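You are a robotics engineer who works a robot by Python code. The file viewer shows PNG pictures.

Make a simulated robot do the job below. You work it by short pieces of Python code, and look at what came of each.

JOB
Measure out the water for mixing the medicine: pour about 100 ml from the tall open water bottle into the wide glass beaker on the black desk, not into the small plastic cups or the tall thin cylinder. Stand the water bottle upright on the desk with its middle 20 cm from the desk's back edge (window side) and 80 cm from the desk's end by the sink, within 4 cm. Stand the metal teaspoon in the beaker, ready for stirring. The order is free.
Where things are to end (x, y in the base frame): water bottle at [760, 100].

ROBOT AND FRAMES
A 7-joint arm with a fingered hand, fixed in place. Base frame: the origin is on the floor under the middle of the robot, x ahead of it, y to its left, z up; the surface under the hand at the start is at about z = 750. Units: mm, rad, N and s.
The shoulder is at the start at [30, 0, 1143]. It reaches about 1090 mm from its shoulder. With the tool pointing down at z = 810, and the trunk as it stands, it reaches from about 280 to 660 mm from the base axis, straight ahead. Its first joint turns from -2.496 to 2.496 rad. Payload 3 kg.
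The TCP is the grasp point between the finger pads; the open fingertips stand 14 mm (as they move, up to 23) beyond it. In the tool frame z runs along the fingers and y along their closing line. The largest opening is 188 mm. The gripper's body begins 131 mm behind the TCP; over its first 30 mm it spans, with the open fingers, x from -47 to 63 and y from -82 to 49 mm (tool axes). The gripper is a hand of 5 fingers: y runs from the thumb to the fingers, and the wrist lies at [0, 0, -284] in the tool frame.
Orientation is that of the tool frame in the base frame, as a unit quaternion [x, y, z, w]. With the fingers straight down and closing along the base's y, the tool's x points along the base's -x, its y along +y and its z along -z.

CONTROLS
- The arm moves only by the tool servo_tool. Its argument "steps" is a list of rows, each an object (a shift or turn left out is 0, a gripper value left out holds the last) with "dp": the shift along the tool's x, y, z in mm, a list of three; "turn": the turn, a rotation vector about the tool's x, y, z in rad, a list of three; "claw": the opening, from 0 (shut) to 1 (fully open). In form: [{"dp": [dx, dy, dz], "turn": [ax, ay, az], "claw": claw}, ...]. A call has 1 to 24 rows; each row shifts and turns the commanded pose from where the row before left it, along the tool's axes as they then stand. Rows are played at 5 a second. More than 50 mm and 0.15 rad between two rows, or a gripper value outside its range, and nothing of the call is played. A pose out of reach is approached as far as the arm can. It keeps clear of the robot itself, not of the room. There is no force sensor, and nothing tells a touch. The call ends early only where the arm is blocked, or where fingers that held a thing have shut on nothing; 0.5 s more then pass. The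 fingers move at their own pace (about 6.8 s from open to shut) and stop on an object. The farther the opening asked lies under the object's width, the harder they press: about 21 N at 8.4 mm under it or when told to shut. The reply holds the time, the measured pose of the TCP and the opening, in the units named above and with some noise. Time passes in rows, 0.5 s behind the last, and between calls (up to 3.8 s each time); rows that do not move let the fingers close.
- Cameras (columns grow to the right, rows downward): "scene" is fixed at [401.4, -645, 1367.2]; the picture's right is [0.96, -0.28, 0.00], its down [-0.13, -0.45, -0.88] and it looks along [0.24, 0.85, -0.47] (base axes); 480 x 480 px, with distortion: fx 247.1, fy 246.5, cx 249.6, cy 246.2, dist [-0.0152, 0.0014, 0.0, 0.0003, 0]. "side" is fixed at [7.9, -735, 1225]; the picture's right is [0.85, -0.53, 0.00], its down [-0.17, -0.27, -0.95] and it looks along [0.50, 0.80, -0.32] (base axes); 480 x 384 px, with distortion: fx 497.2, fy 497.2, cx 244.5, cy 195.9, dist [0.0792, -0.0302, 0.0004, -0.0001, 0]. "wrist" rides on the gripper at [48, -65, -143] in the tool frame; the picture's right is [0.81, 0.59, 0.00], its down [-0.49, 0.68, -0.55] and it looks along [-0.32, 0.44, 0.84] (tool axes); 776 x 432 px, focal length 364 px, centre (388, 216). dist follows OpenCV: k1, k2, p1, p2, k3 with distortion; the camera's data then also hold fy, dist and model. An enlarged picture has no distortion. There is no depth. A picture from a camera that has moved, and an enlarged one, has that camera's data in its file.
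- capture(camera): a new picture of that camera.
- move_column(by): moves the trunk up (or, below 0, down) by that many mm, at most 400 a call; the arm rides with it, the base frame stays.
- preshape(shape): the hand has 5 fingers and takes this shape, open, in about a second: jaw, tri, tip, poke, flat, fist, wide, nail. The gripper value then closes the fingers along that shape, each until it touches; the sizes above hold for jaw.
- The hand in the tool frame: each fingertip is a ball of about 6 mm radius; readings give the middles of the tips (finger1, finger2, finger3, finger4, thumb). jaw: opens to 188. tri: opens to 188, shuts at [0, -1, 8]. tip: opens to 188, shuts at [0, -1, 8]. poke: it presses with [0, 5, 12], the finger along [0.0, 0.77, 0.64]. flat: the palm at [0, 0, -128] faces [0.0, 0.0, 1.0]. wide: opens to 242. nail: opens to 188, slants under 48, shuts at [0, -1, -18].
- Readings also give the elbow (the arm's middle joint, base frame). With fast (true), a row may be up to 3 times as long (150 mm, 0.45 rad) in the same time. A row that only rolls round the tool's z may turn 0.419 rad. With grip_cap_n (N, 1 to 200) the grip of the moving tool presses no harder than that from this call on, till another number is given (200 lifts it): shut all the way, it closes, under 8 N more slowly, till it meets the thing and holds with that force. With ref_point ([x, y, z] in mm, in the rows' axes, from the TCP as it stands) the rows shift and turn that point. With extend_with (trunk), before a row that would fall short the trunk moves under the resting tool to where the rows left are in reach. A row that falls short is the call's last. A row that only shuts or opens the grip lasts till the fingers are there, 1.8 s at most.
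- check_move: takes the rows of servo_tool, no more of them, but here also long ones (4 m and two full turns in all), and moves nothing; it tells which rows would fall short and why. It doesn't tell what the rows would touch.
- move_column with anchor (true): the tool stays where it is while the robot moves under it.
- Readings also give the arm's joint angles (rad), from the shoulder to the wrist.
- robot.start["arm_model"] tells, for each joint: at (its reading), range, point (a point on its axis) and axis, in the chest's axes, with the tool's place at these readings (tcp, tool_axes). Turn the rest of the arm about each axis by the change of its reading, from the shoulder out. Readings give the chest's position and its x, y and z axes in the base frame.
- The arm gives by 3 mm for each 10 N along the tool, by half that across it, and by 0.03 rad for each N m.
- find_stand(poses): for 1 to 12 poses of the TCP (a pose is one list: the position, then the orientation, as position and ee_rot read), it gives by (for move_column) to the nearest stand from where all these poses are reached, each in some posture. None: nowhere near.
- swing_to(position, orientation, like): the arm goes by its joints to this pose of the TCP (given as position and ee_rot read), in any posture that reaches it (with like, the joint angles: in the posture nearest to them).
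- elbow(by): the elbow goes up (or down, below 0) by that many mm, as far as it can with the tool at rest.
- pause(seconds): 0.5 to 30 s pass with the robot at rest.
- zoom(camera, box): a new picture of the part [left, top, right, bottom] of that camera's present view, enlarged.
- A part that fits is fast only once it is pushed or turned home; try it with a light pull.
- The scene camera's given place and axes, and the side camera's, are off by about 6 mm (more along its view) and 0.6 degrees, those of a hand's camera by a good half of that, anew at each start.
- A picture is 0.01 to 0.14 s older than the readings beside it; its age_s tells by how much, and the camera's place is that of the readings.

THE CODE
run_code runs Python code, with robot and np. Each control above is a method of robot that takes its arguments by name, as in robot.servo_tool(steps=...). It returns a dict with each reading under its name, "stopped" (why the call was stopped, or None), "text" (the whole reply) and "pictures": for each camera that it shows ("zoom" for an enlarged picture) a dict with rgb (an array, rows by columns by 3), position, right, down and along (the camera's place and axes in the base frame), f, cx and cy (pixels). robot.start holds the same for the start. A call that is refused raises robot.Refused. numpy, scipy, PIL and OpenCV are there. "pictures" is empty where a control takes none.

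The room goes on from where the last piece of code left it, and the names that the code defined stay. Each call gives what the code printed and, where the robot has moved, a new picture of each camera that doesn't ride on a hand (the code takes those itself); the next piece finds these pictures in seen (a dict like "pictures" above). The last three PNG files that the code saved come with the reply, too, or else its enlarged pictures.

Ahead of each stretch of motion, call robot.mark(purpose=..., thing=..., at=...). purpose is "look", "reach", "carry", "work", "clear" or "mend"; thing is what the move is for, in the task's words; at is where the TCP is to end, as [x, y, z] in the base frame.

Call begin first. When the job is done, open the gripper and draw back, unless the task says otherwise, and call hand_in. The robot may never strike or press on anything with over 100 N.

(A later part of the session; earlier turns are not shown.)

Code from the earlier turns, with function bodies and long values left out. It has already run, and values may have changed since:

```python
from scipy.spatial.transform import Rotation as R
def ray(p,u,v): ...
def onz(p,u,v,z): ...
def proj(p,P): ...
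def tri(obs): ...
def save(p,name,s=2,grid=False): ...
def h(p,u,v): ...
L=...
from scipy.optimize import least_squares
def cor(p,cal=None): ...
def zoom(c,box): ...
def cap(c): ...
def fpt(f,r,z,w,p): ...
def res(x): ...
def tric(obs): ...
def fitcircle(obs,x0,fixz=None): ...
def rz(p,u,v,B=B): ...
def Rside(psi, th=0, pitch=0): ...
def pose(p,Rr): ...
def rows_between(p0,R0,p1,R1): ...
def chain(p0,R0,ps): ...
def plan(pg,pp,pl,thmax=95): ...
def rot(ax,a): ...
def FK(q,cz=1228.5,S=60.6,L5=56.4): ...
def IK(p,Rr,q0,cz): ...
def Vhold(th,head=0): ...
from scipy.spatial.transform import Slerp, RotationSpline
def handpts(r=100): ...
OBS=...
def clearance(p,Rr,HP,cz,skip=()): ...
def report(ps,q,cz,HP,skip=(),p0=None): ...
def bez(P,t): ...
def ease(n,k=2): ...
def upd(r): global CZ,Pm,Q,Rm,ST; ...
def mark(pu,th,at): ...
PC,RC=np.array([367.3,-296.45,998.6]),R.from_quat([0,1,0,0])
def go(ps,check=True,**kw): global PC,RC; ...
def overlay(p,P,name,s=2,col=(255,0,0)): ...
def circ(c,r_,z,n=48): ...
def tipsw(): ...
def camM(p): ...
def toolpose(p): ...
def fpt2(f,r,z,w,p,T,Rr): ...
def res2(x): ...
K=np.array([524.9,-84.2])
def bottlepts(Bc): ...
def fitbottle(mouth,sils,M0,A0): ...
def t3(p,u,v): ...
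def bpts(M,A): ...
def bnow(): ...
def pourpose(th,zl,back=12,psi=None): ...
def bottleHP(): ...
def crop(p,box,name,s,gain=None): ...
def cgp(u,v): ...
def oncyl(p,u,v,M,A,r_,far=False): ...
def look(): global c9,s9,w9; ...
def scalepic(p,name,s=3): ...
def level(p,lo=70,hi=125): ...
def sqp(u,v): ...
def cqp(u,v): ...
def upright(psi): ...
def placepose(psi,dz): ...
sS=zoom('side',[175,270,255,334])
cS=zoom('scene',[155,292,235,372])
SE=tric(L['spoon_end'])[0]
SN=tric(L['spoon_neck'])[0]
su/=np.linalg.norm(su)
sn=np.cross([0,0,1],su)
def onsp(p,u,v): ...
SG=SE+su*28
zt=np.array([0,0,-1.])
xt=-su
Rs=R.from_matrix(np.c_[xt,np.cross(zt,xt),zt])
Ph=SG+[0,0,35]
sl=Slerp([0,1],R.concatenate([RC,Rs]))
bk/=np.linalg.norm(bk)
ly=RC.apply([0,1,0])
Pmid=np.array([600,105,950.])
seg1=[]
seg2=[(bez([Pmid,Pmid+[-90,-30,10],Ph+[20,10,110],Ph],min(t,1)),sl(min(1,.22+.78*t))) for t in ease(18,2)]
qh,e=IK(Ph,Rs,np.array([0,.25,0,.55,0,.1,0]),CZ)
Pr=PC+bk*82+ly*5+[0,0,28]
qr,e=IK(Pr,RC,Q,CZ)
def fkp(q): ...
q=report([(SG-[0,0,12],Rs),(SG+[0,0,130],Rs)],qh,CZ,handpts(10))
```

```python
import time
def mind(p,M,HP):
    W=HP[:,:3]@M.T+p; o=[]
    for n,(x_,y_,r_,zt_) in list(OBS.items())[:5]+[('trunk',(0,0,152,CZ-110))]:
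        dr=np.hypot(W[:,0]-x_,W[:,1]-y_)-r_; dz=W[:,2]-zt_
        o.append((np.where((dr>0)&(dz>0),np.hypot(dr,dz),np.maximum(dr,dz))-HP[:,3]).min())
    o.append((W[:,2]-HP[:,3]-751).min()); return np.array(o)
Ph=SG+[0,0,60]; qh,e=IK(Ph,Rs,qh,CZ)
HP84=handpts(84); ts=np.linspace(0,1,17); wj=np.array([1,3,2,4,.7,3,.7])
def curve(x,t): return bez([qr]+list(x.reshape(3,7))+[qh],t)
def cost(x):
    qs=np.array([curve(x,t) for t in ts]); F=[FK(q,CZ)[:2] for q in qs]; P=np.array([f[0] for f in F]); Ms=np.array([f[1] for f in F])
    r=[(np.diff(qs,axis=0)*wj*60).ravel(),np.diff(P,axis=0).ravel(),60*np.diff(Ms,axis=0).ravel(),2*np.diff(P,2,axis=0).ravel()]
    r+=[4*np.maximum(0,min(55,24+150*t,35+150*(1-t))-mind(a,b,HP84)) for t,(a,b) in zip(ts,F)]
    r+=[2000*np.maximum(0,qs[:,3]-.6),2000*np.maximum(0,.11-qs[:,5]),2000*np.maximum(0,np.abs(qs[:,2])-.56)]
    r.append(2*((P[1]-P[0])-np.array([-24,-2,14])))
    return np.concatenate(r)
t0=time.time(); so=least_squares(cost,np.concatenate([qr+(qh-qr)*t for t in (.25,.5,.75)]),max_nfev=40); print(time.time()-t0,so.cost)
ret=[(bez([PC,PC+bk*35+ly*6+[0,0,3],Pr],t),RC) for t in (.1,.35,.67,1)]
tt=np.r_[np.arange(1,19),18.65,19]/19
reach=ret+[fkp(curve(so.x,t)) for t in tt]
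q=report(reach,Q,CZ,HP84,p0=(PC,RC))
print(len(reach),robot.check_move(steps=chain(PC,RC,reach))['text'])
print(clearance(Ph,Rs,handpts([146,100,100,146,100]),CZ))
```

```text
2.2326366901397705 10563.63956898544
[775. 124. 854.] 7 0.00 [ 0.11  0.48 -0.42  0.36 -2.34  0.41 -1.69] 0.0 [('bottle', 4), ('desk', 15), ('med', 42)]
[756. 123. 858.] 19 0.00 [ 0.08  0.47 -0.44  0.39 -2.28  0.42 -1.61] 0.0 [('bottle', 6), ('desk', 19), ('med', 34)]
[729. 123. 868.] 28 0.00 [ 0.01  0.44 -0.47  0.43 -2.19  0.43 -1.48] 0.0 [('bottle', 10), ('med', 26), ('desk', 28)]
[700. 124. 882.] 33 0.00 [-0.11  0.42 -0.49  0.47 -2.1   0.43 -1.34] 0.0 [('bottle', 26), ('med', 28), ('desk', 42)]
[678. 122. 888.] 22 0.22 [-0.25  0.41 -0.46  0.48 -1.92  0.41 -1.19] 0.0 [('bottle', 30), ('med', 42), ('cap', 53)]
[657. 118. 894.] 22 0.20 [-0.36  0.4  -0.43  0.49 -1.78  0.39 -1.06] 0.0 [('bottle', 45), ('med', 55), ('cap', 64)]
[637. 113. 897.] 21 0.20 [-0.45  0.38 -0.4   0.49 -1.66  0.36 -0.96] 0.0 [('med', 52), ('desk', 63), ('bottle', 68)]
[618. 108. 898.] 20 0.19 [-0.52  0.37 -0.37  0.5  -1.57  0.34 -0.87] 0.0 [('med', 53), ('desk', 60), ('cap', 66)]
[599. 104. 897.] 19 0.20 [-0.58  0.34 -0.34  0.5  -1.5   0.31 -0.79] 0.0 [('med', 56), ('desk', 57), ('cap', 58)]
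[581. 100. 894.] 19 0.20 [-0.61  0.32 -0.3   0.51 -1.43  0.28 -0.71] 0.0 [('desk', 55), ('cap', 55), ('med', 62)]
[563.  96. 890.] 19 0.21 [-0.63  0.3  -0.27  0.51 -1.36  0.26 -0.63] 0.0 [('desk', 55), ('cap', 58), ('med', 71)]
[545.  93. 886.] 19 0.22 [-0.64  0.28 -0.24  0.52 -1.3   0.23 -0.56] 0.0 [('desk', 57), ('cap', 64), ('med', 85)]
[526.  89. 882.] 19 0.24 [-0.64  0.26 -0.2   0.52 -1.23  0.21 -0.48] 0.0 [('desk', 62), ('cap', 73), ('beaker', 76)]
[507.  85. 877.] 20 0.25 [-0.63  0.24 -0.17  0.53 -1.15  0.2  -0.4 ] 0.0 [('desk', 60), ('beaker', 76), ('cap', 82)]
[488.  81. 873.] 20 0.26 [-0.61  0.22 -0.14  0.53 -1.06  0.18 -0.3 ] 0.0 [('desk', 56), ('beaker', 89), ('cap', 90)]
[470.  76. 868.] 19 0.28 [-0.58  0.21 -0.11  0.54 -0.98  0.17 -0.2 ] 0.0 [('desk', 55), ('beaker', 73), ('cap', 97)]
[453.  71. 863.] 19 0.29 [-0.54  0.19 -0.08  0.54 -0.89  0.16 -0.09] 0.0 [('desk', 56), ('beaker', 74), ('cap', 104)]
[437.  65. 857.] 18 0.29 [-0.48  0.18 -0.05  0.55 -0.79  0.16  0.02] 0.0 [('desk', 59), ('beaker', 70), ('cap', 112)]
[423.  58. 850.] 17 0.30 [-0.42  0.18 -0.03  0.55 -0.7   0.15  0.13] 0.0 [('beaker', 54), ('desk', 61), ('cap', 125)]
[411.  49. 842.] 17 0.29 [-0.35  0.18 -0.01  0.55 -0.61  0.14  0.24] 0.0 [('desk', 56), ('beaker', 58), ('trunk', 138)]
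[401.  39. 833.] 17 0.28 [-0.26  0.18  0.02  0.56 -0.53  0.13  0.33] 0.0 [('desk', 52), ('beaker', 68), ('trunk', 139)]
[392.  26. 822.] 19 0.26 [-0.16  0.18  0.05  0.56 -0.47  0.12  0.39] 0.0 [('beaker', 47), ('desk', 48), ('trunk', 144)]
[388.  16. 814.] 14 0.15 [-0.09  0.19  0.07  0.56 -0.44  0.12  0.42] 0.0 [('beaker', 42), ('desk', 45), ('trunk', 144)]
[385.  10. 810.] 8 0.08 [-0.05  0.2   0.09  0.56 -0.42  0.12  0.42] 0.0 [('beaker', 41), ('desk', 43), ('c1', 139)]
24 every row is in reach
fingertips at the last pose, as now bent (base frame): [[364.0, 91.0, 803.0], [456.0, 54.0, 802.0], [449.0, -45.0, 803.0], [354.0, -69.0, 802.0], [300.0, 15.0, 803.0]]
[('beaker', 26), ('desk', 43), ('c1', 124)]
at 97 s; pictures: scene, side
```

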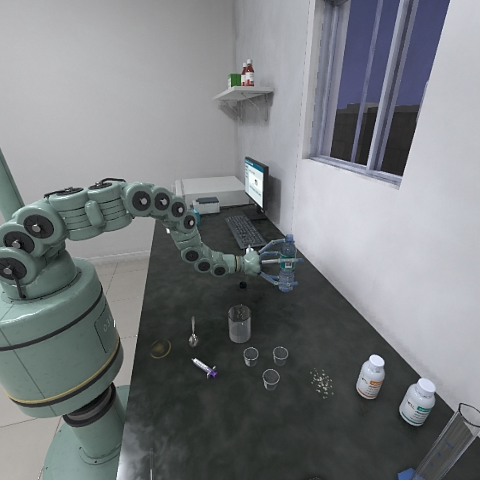

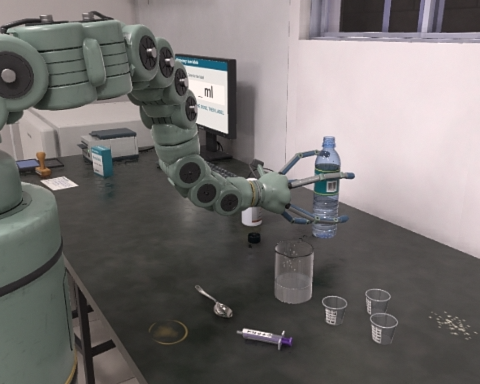

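```python
RsB=Rs; xt=su; Rs=R.from_matrix(np.c_[xt,np.cross(zt,xt),zt])
qh,e=IK(Ph,Rs,np.array([0,.2,-.12,.56,-2.55,-.11,-.55]),CZ); print(qh,e)
def cost(x):
    qs=np.array([curve(x,t) for t in ts]); F=[FK(q,CZ)[:2] for q in qs]; P=np.array([f[0] for f in F]); Ms=np.array([f[1] for f in F])
    r=[(np.diff(qs,axis=0)*wj*60).ravel(),np.diff(P,axis=0).ravel(),100*np.diff(Ms,axis=0).ravel(),2*np.diff(P,2,axis=0).ravel()]
    r+=[4*np.maximum(0,min(55,24+120*t,35+150*(1-t))-mind(a,b,HP84)) for t,(a,b) in zip(ts,F)]
    r+=[2000*np.maximum(0,qs[:,3]-.6),2000*np.maximum(0,-2.65-qs[:,4]),2000*np.maximum(0,np.abs(qs[:,2])-.54)]
    r.append(2*((P[1]-P[0])-np.array([-22,-2,14])))
    return np.concatenate(r)
so=least_squares(cost,np.concatenate([qr+(qh-qr)*t for t in (.25,.5,.75)]),max_nfev=60); print(so.cost)
tt=np.r_[0.7,np.arange(2,19)-np.linspace(.3,0,17),18.65,19]/19
reach=ret+[fkp(curve(so.x,t)) for t in tt[:-1]]+[(Ph,Rs)]
q=report(reach,Q,CZ,HP84,p0=(PC,RC))
print(len(reach),robot.check_move(steps=chain(PC,RC,reach))['text'])
print(clearance(Ph,Rs,handpts([146,100,100,146,100]),CZ))
q=report([(SG-[0,0,12],Rs),(SG+[0,0,130],Rs)],q,CZ,handpts(10))
for psi in (40,55,70):
    print(psi); Rr=Rside(psi,180-20,15); s_=Slerp([0,1],R.concatenate([Rs,Rr]))
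    pp=[(bez([SG+[0,0,130],SG+[0,0,230],np.r_[K,985]],t),s_(t)) for t in (.25,.5,.75,1)]+[(np.r_[K,870],Rr)]
    report(pp,q,CZ,handpts(10))
    print(robot.check_move(steps=chain(PC,RC,reach[1::2]+[(SG-[0,0,12],Rs),(SG+[0,0,130],Rs)]+pp))['text'].split('\n')[0])
```

```text
[ 0.017  0.194 -0.144  0.556 -2.475 -0.131 -0.423] 0.013986903948216629
8148.389750698859
[775. 124. 854.] 7 0.00 [ 0.11  0.48 -0.42  0.36 -2.34  0.41 -1.69] 0.0 [('bottle', 4), ('desk', 15), ('med', 42)]
[756. 123. 858.] 19 0.00 [ 0.08  0.47 -0.44  0.39 -2.28  0.42 -1.61] 0.0 [('bottle', 6), ('desk', 19), ('med', 34)]
[729. 123. 868.] 28 0.00 [ 0.01  0.44 -0.47  0.43 -2.19  0.43 -1.48] 0.0 [('bottle', 10), ('med', 26), ('desk', 28)]
[700. 124. 882.] 33 0.00 [-0.11  0.42 -0.49  0.47 -2.1   0.43 -1.34] 0.0 [('bottle', 26), ('med', 28), ('desk', 42)]
[687. 123. 886.] 13 0.07 [-0.19  0.4  -0.47  0.49 -2.04  0.41 -1.26] 0.0 [('bottle', 28), ('med', 33), ('desk', 47)]
[668. 121. 891.] 20 0.10 [-0.3   0.38 -0.45  0.51 -1.99  0.37 -1.16] 0.0 [('bottle', 35), ('med', 41), ('cap', 53)]
[649. 118. 895.] 20 0.11 [-0.39  0.36 -0.42  0.53 -1.96  0.34 -1.08] 0.0 [('bottle', 44), ('med', 49), ('cap', 54)]
[630. 114. 896.] 20 0.11 [-0.47  0.33 -0.4   0.55 -1.95  0.3  -1.01] 0.0 [('cap', 52), ('med', 56), ('bottle', 57)]
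[610. 110. 895.] 20 0.12 [-0.52  0.31 -0.37  0.56 -1.95  0.27 -0.96] 0.0 [('cap', 54), ('med', 63), ('desk', 70)]
[591. 107. 893.] 20 0.12 [-0.56  0.28 -0.34  0.57 -1.96  0.24 -0.91] 0.0 [('cap', 56), ('desk', 68), ('med', 70)]
[571. 104. 889.] 20 0.12 [-0.58  0.26 -0.3   0.58 -1.97  0.21 -0.89] 0.0 [('cap', 60), ('desk', 64), ('med', 79)]
[551. 100. 885.] 21 0.12 [-0.59  0.24 -0.27  0.59 -1.98  0.18 -0.87] 0.0 [('desk', 61), ('cap', 69), ('beaker', 71)]
[531.  97. 880.] 21 0.12 [-0.59  0.22 -0.25  0.59 -1.97  0.15 -0.87] 0.0 [('desk', 58), ('beaker', 65), ('cap', 80)]
[511.  92. 876.] 21 0.12 [-0.57  0.2  -0.23  0.6  -1.94  0.12 -0.89] 0.0 [('desk', 57), ('beaker', 65), ('cap', 93)]
[492.  87. 871.] 21 0.12 [-0.55  0.19 -0.22  0.6  -1.88  0.09 -0.93] 0.0 [('desk', 56), ('beaker', 73), ('cap', 106)]
[473.  81. 866.] 20 0.11 [-0.51  0.17 -0.24  0.6  -1.77  0.04 -0.98] 0.1 [('desk', 56), ('beaker', 81), ('cap', 118)]
[455.  75. 861.] 19 0.11 [-0.45  0.16 -0.31  0.6  -1.77 -0.02 -0.86] 0.1 [('desk', 56), ('beaker', 67), ('cap', 127)]
[439.  68. 856.] 19 0.11 [-0.4   0.16 -0.34  0.6  -1.81 -0.07 -0.78] 0.0 [('desk', 56), ('beaker', 58), ('cap', 130)]
[425.  60. 850.] 18 0.11 [-0.33  0.15 -0.34  0.59 -1.85 -0.1  -0.73] 0.0 [('beaker', 53), ('desk', 56), ('cap', 136)]
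[412.  50. 842.] 17 0.10 [-0.25  0.15 -0.34  0.59 -1.88 -0.13 -0.7 ] 0.0 [('beaker', 54), ('desk', 55), ('cap', 144)]
[402.  39. 833.] 18 0.10 [-0.16  0.16 -0.33  0.58 -1.91 -0.15 -0.69] 0.0 [('desk', 52), ('beaker', 60), ('cap', 153)]
[393.  26. 823.] 19 0.10 [-0.05  0.17 -0.33  0.57 -1.95 -0.17 -0.69] 0.0 [('desk', 48), ('beaker', 67), ('c1', 149)]
[388.  16. 815.] 14 0.06 [ 0.03  0.18 -0.32  0.56 -1.98 -0.19 -0.7 ] 0.0 [('desk', 45), ('beaker', 65), ('c1', 144)]
[385.  10. 810.] 8 0.03 [ 0.07  0.19 -0.32  0.55 -1.99 -0.19 -0.71] 0.0 [('desk', 43), ('beaker', 61), ('c1', 142)]
24 every row is in reach
fingertips at the last pose, as now bent (base frame): [[406.0, -72.0, 803.0], [314.0, -35.0, 802.0], [320.0, 63.0, 803.0], [416.0, 88.0, 802.0], [469.0, 4.0, 803.0]]
[('desk', 43), ('beaker', 53), ('c1', 93)]
[385.  10. 738.]  [ 0.06  0.27 -0.27  0.55 -1.77 -0.12 -0.96] 0.1 [('desk', -29), ('beaker', 41), ('c1', 150)]
[385.  10. 880.] 142 0.00 [ 0.11  0.12 -0.37  0.54 -2.13 -0.28 -0.57] 0.1 [('desk', 113), ('beaker', 119), ('trunk', 181)]
40
[394.   4. 924.]  [ 0.31  0.06 -0.22  0.59 -1.96 -0.26 -1.  ] 0.1 [('beaker', 126), ('desk', 155), ('trunk', 175)]
[420. -14. 956.] 45 0.34 [ 0.62  0.08 -0.09  0.61 -1.85 -0.29 -1.37] 0.1 [('beaker', 122), ('desk', 185), ('trunk', 191)]
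[464. -43. 977.] 56 0.34 [ 0.84  0.16 -0.    0.58 -1.81 -0.35 -1.6 ] 0.0 [('beaker', 116), ('desk', 206), ('c1', 207)]
[525. -84. 985.] 74 0.34 [ 0.9   0.28  0.07  0.52 -1.77 -0.42 -1.67] 0.0 [('beaker', 119), ('c1', 167), ('c3', 196)]
[525. -84. 870.] 115 0.00 [ 0.88  0.4   0.08  0.48 -1.73 -0.42 -1.87] 0.0 [('beaker', 6), ('c1', 57), ('desk', 87)]
every row is in reach
55
[394.   4. 924.]  [ 0.34  0.08 -0.22  0.57 -2.03 -0.28 -0.99] 0.1 [('beaker', 126), ('desk', 155), ('trunk', 180)]
[420. -14. 956.] 45 0.33 [ 0.64  0.11 -0.1   0.56 -2.03 -0.33 -1.28] 0.0 [('beaker', 122), ('desk', 186), ('trunk', 202)]
[464. -43. 977.] 56 0.33 [ 0.83  0.2  -0.02  0.51 -2.04 -0.4  -1.41] 0.0 [('beaker', 116), ('c1', 199), ('desk', 206)]
[525. -84. 985.] 74 0.33 [ 0.88  0.32  0.03  0.41 -1.99 -0.49 -1.41] 0.1 [('beaker', 119), ('c1', 164), ('c2', 186)]
[525. -84. 870.] 115 0.00 [ 0.87  0.43  0.03  0.37 -1.96 -0.48 -1.56] 0.0 [('beaker', 6), ('c1', 50), ('c3', 75)]
every row is in reach
70
[394.   4. 924.]  [ 0.37  0.09 -0.22  0.55 -2.1  -0.3  -0.98] 0.0 [('beaker', 126), ('desk', 155), ('trunk', 185)]
[420. -14. 956.] 45 0.33 [ 0.66  0.14 -0.12  0.51 -2.15 -0.37 -1.21] 0.0 [('beaker', 122), ('desk', 186), ('trunk', 209)]
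[464. -43. 977.] 56 0.33 [ 0.82  0.24 -0.05  0.43 -2.18 -0.47 -1.28] 0.0 [('beaker', 116), ('c1', 193), ('desk', 206)]
[525. -84. 985.] 74 0.33 [ 0.86  0.39 -0.01  0.28 -2.1  -0.58 -1.19] 0.1 [('beaker', 119), ('c1', 164), ('c2', 177)]
[525. -84. 870.] 115 0.00 [ 0.86  0.49 -0.01  0.24 -2.11 -0.56 -1.29] 0.0 [('beaker', 6), ('c1', 49), ('c3', 70)]
every row is in reach
at 97 s; pictures: scene, side
```

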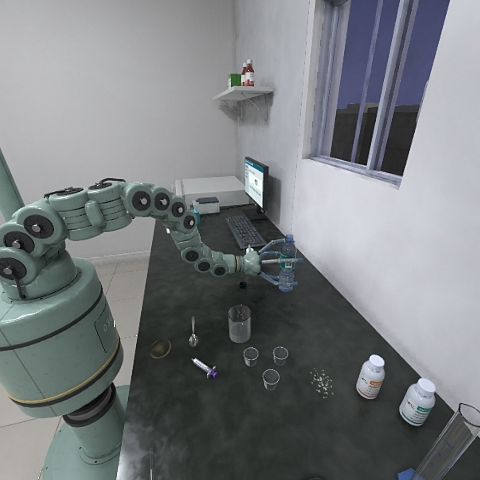

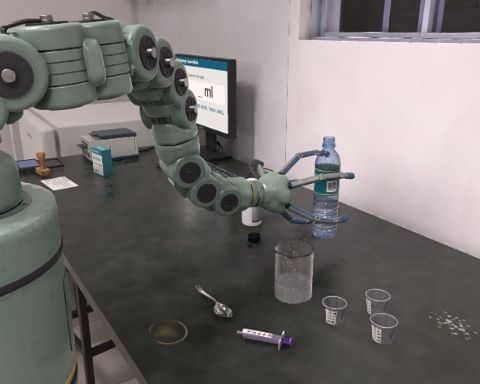

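```python
mark('clear','water bottle',Pr)
r=go([(bez([PC,PC+bk*30+ly*7+[0,0,3],Pr],t),RC) for t in (.1,.3,.56,.82,1)])
if r and not r['stopped']:
    mark('reach','metal teaspoon',SG-[0,0,12])
    r=go(reach[4:])
if r and not r['stopped']:
    r=upd(robot.preshape(shape='nail')); print(r['text'])
wE=cap('wrist'); save(wE,'a.png'); sE=zoom('side',[90,130,340,330]); save(sE,'b.png',3); cE=zoom('scene',[125,235,265,375]); save(cE,'c.png',3)
```

```text
t 98.6 stopped None pos [699.9 122.2 880.6] w 156.4 q [-0.058  0.419 -0.539  0.468 -2.051  0.422 -1.337] 
 tips [[79.9, -26.0, 6.9], [48.7, 68.5, 7.8], [-49.8, 67.7, 7.9], [-80.0, -26.4, 7.9], [0.0, -85.3, 7.6]]
 err [ 0.135 -2.121 -1.101] [ 0.108 -0.03   0.233]
t 103.3 stopped None pos [383.3  10.6 809.9] w 156.4 q [ 0.061  0.187 -0.3    0.553 -2.042 -0.187 -0.677] 
 tips [[79.9, -26.0, 6.9], [48.7, 68.5, 7.8], [-49.8, 67.7, 7.9], [-80.0, -26.4, 7.9], [0.0, -85.3, 7.6]]
 err [-1.816  0.924 -0.1  ] [-0.236  0.25  -0.264]
t 104.2 stopped None pos [383.4  10.8 810. ] w 187.8 q [ 0.059  0.187 -0.298  0.555 -2.04  -0.187 -0.677] 
 tips [[137.9, -45.5, -17.9], [58.8, 80.9, 7.6], [-58.6, 80.6, 7.2], [-134.8, -43.8, -15.2], [0.3, -99.4, 7.3]]
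clock: 104.2
position: [383.4, 10.8, 810.0]
ee_rot: [-0.684, 0.73, -0.001, -0.002]
width: 187.8
shape: nail
fingertips: [[137.9, -45.5, -17.9], [58.8, 80.9, 7.6], [-58.6, 80.6, 7.2], [-134.8, -43.8, -15.2], [0.3, -99.4, 7.3]]
joint angles: [0.059, 0.187, -0.298, 0.555, -2.04, -0.187, -0.677]
elbow: [315.2, 76.7, 1310.7]
trunk travel left (down, up): [-102.0, 388.0]
chest position: [0.2, -0.0, 1077.1]
chest axes: [[1.0, 0.0, 0.0], [0.0, 1.0, 0.0], [0.0, 0.0, 1.0]]
at 104 s; pictures: scene, side, a.png, b.png, c.png
```

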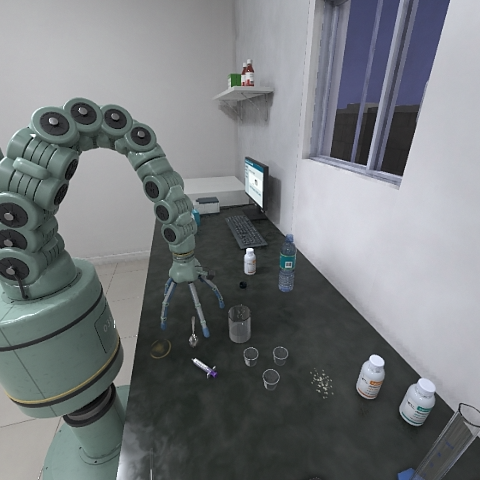

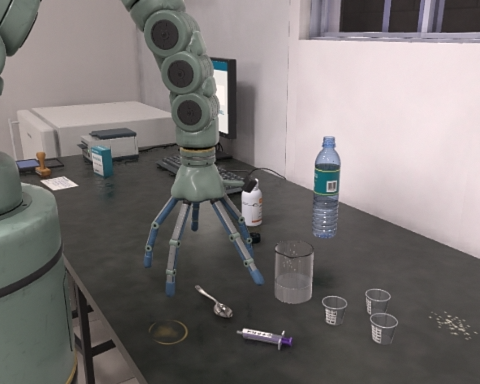

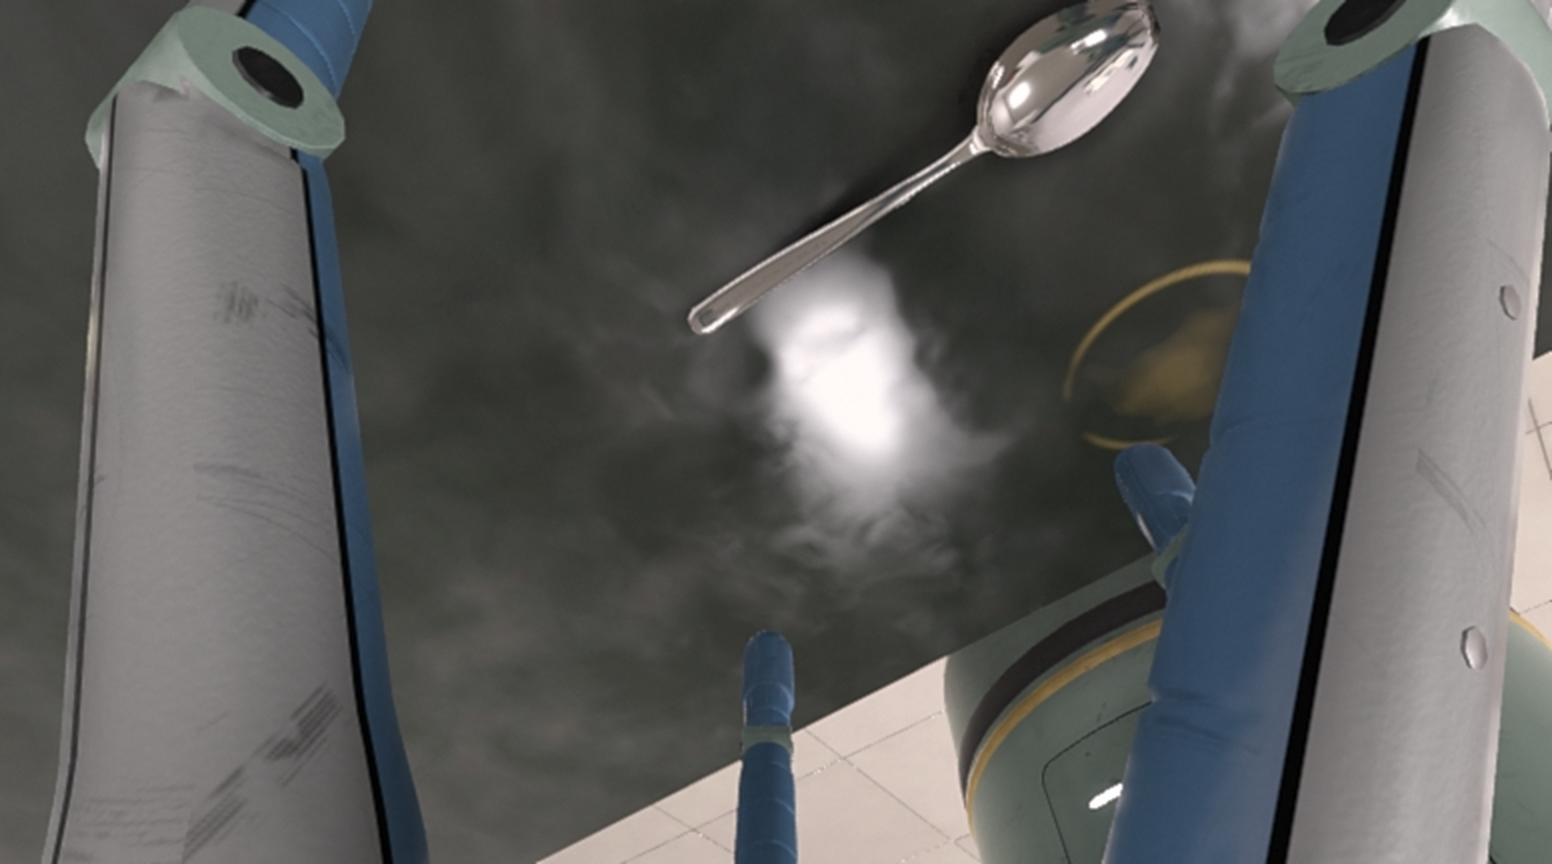

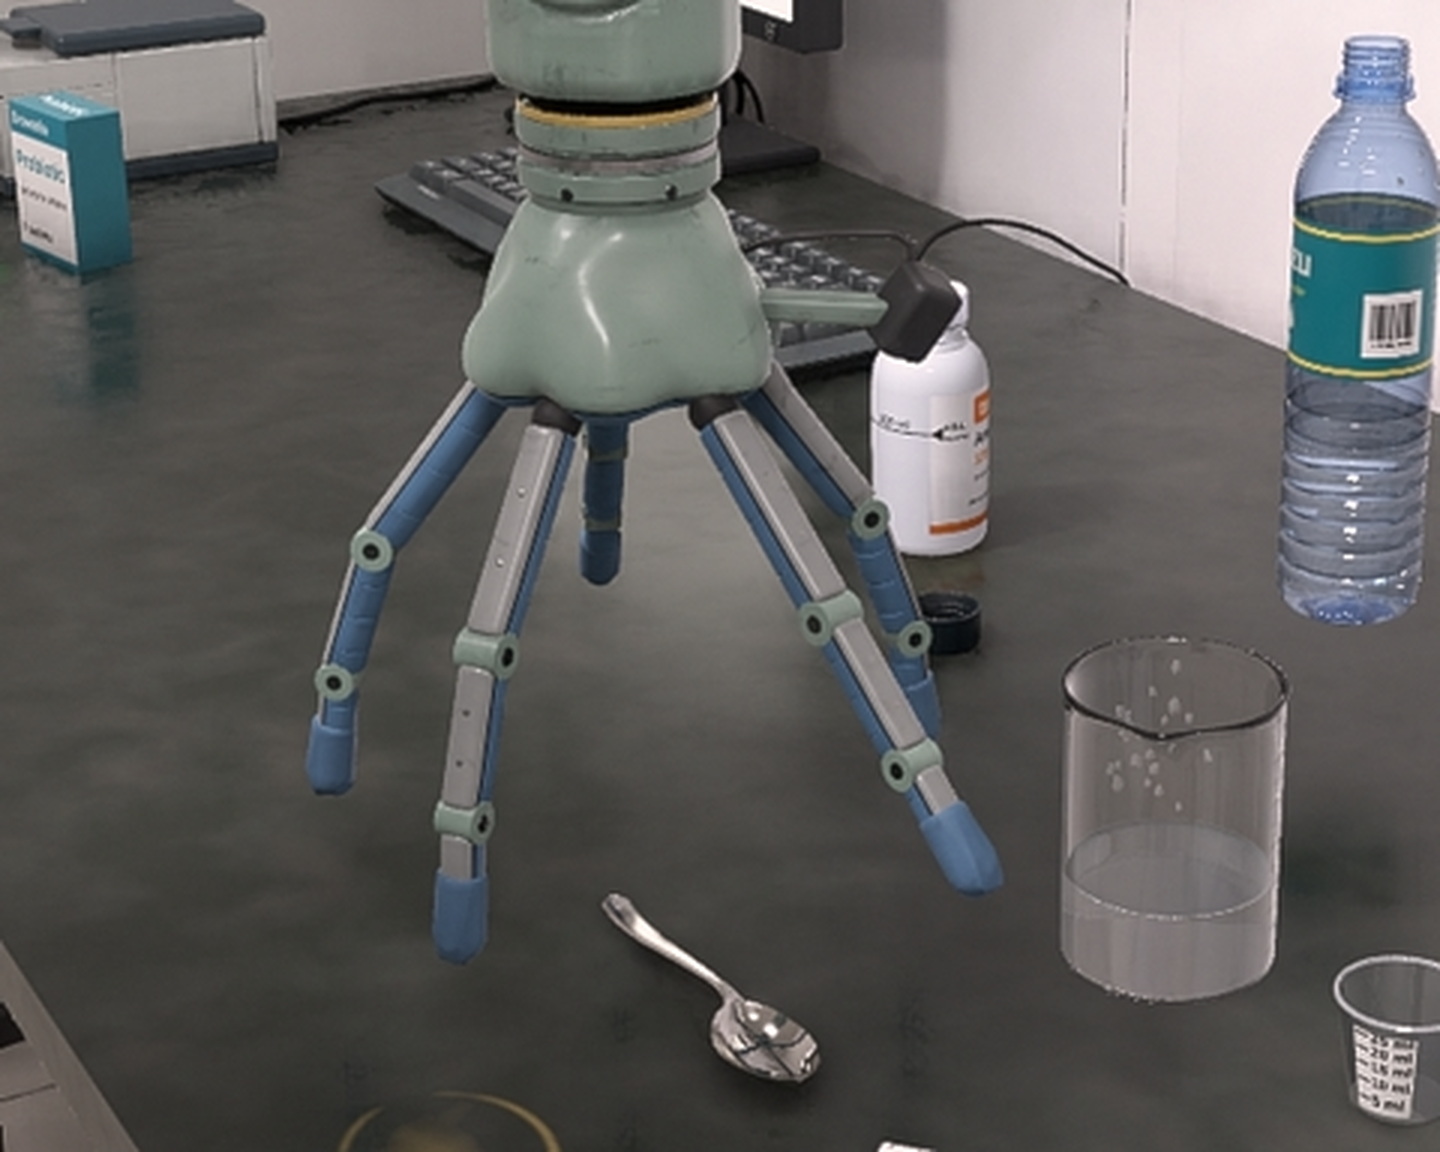

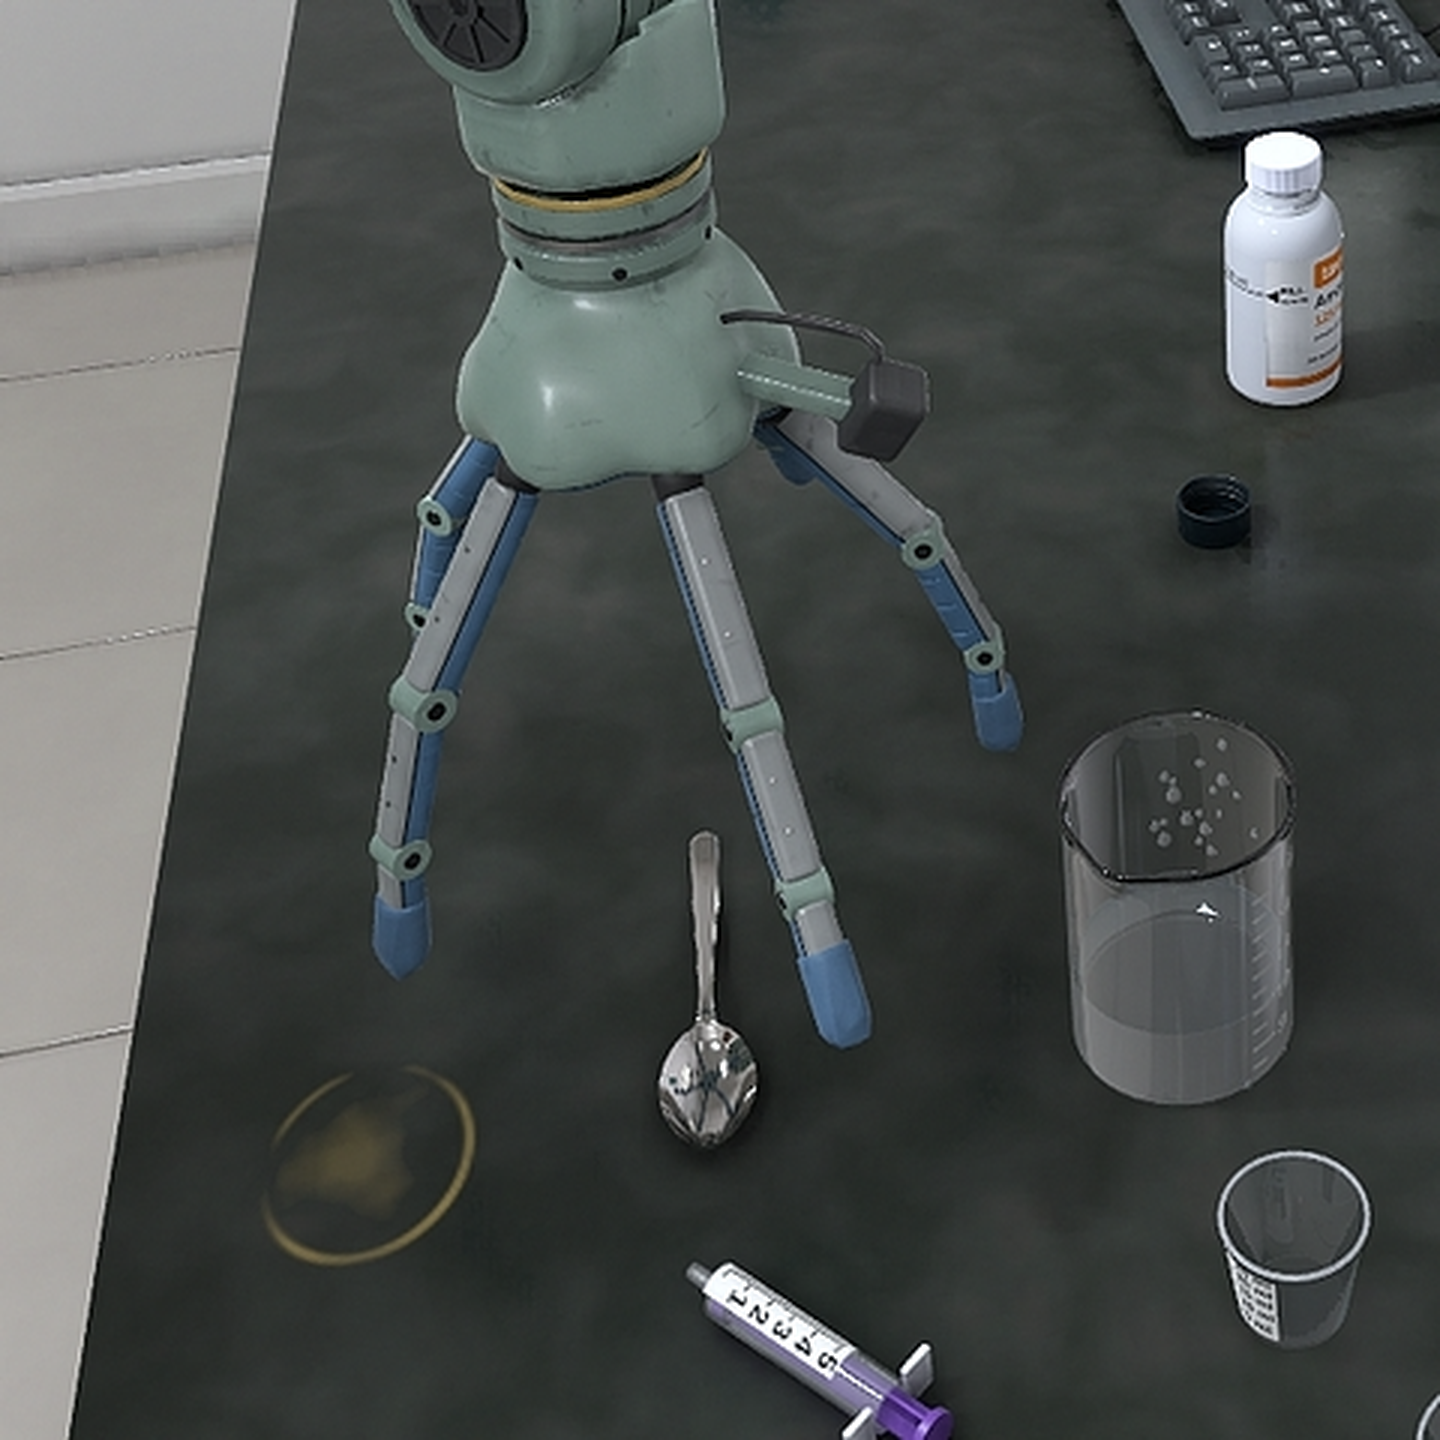

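```python
print('spoon from wrist',onz(cor(wE),693/2,325/2,752.7),onz(cor(wE),984/2,139/2,764),SE,SN,toolpose(wE)[0]-PC)
r=go([(SG+[0,0,60-28*t],Rs,20/188) for t in ease(8)])
wF=cap('wrist'); save(wF,'a.png'); sF=zoom('side',[125,205,285,333]); save(sF,'b.png',3); cF=zoom('scene',[150,268,235,353]); save(cF,'c.png',3)
```

```text
spoon from wrist [388.117  37.487 752.7  ] [382.367 -55.243 764.   ] [386.808  37.625 752.745] [381.137 -56.091 764.293] [-0.606  1.657 -0.821]
t 106.4 stopped None pos [384.5  10.4 778.7] w 52.0 q [ 0.049  0.22  -0.257  0.553 -2.025 -0.148 -0.73 ] 
 tips [[136.1, -43.8, -16.9], [15.5, 20.7, -18.0], [-14.9, 20.2, -18.1], [-138.0, -44.8, -18.2], [0.1, -39.7, 2.7]]
 err [-0.616  0.724 -3.3  ] [-0.241  0.088 -0.347]
at 107 s; pictures: scene, side, a.png, b.png, c.png
```

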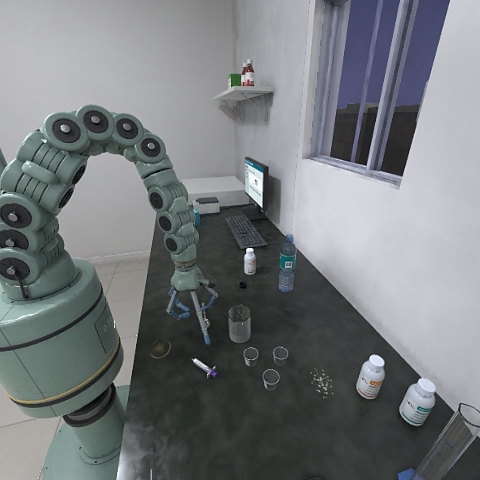

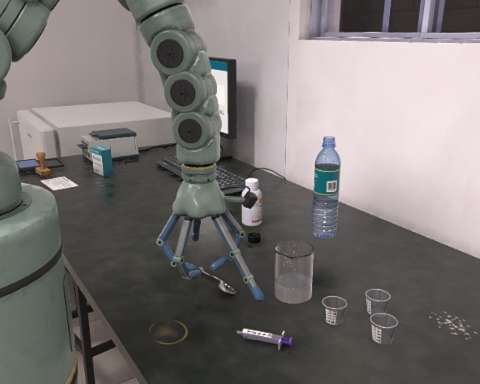

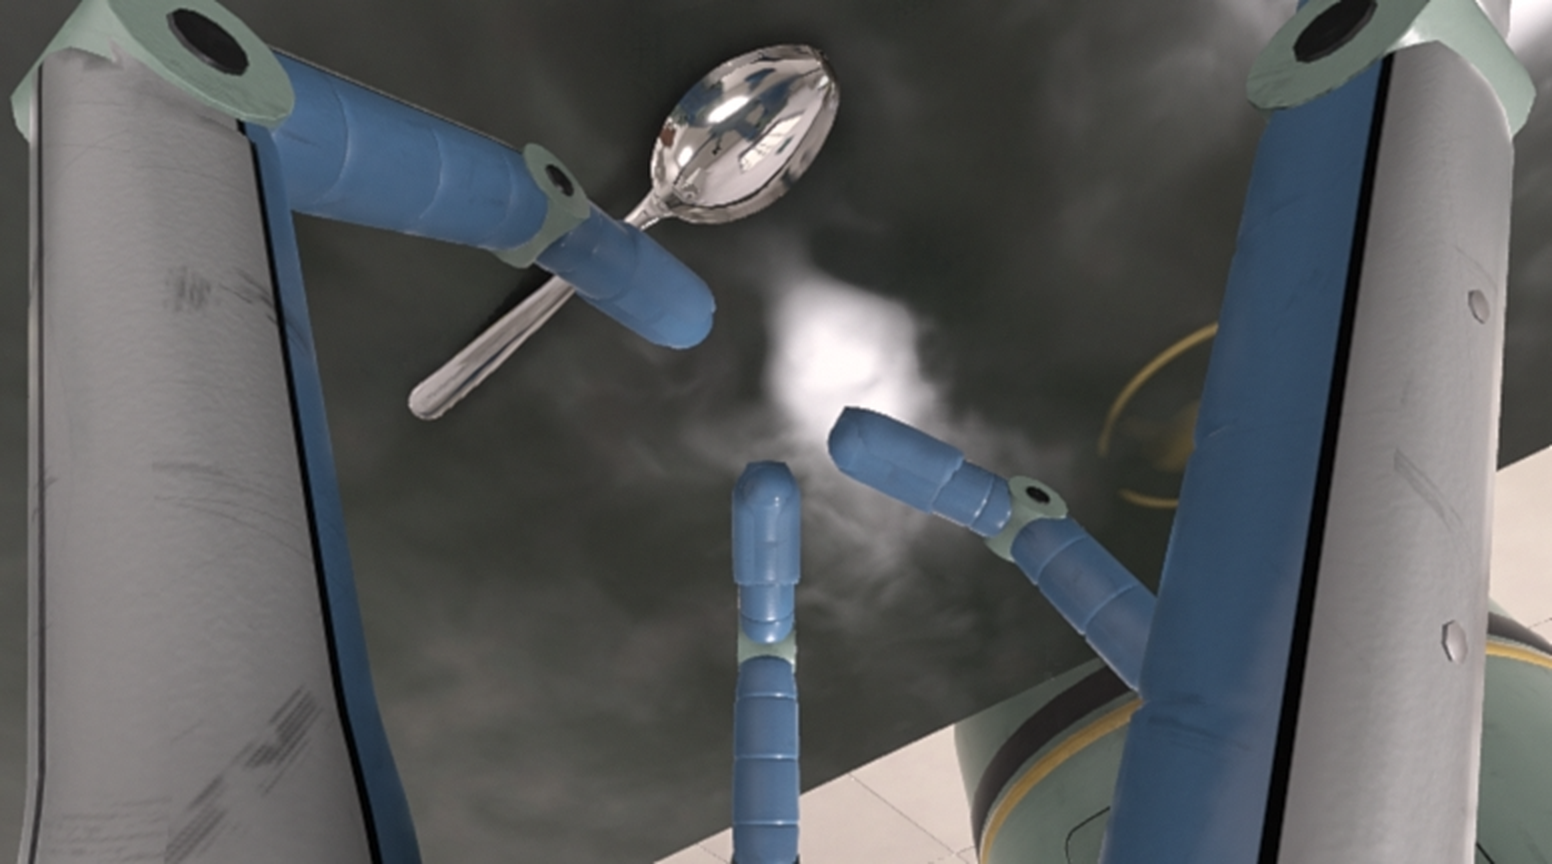

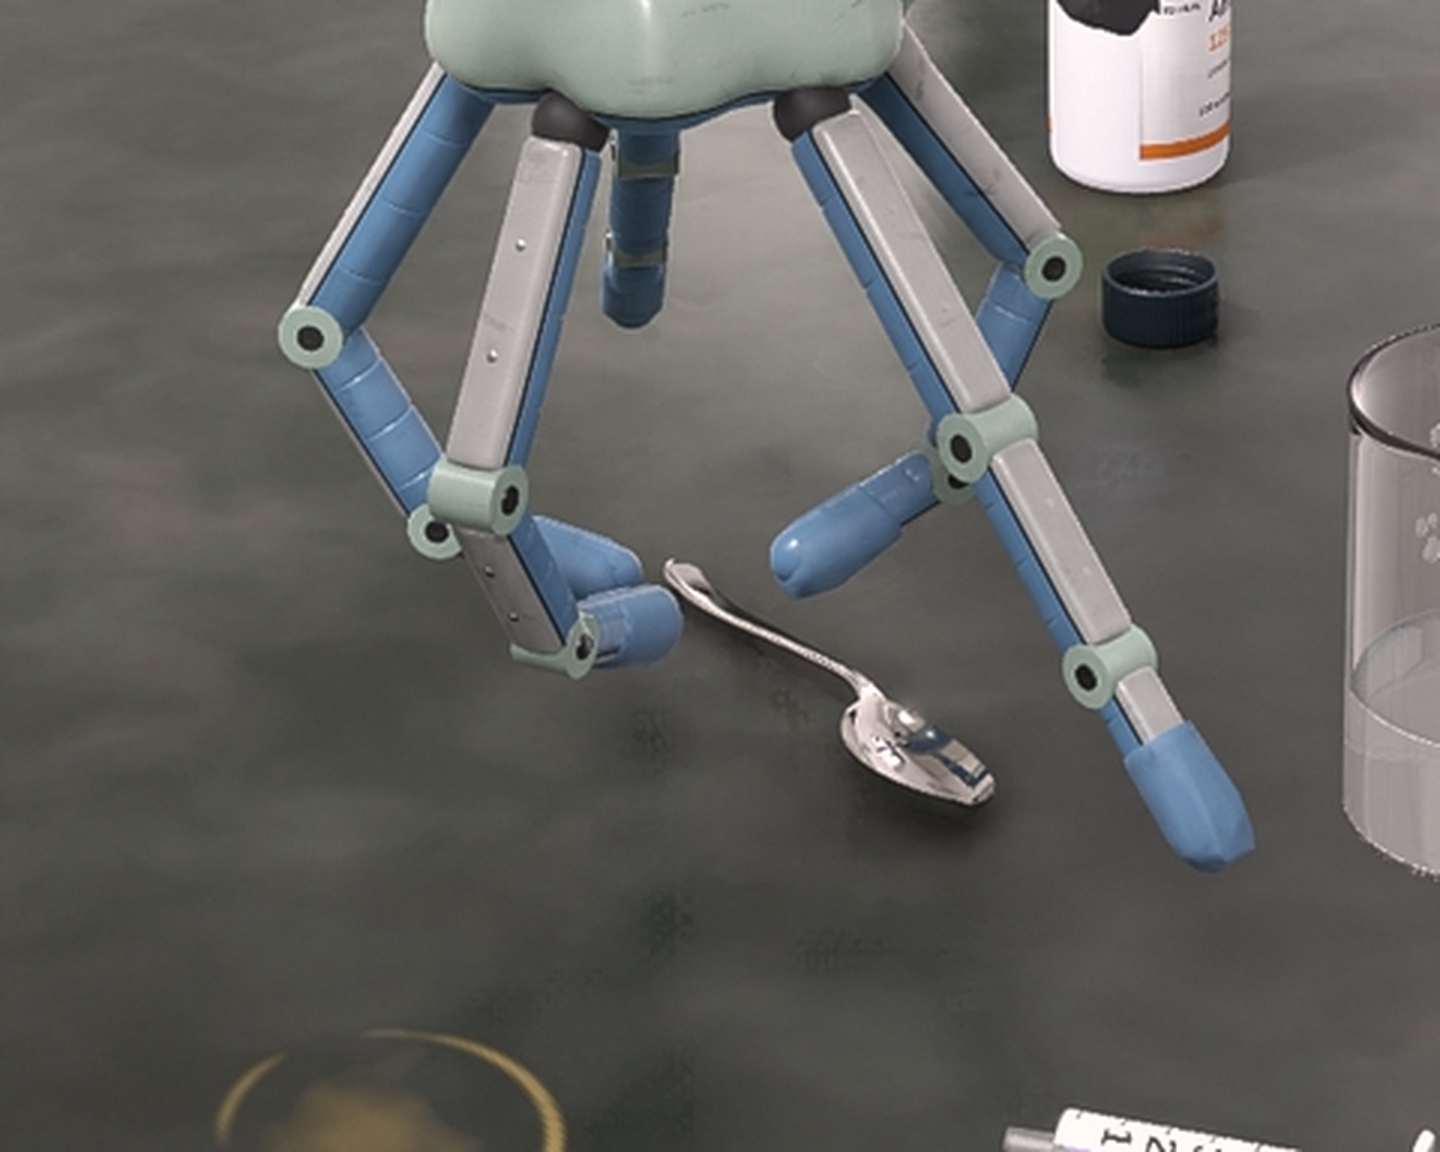

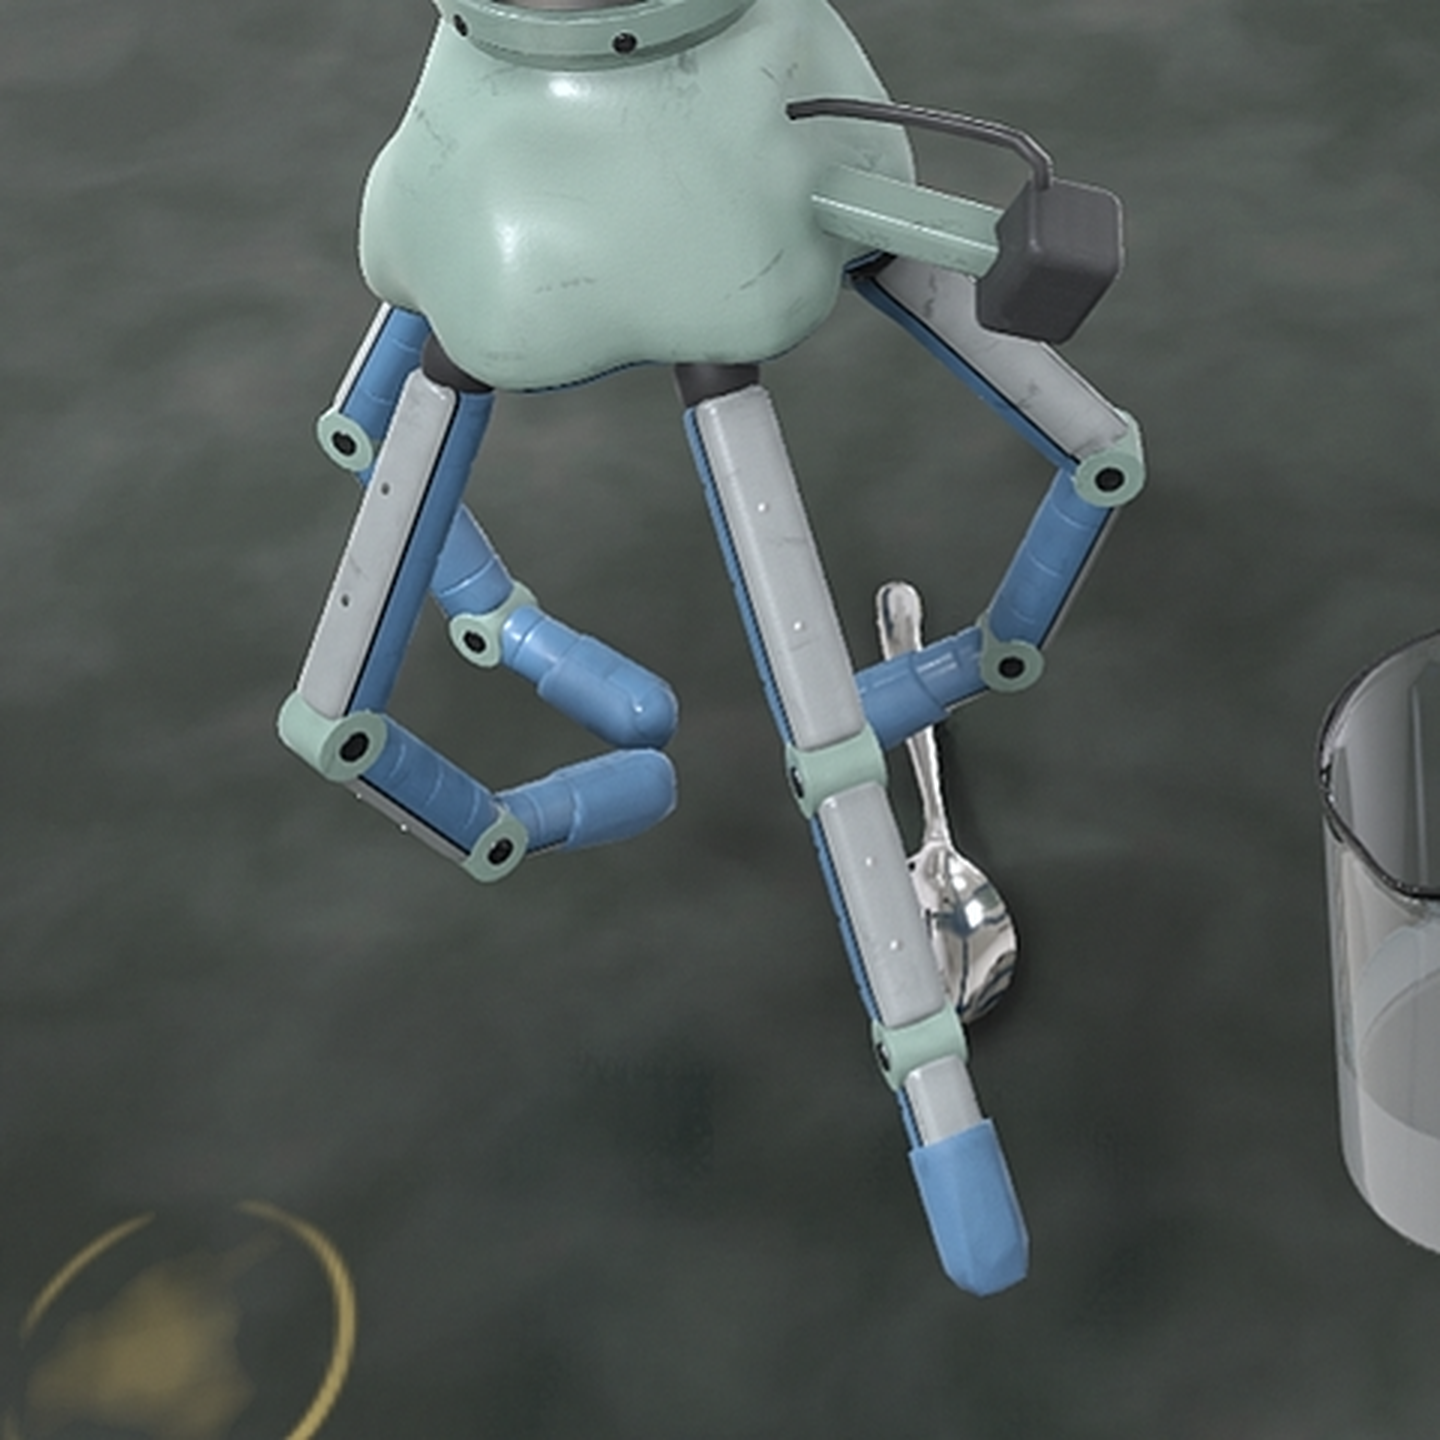

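```python
wG=cap('wrist'); save(wG,'a.png'); sG=zoom('side',[160,235,280,331]); save(sG,'b.png',3); cG=zoom('scene',[160,275,240,355]); save(cG,'c.png',3)
print(toolpose(wG)[0]-PC)
```

```text
[ 2.63   0.274 -0.588]
at 107 s; pictures: a.png, b.png, c.png
```

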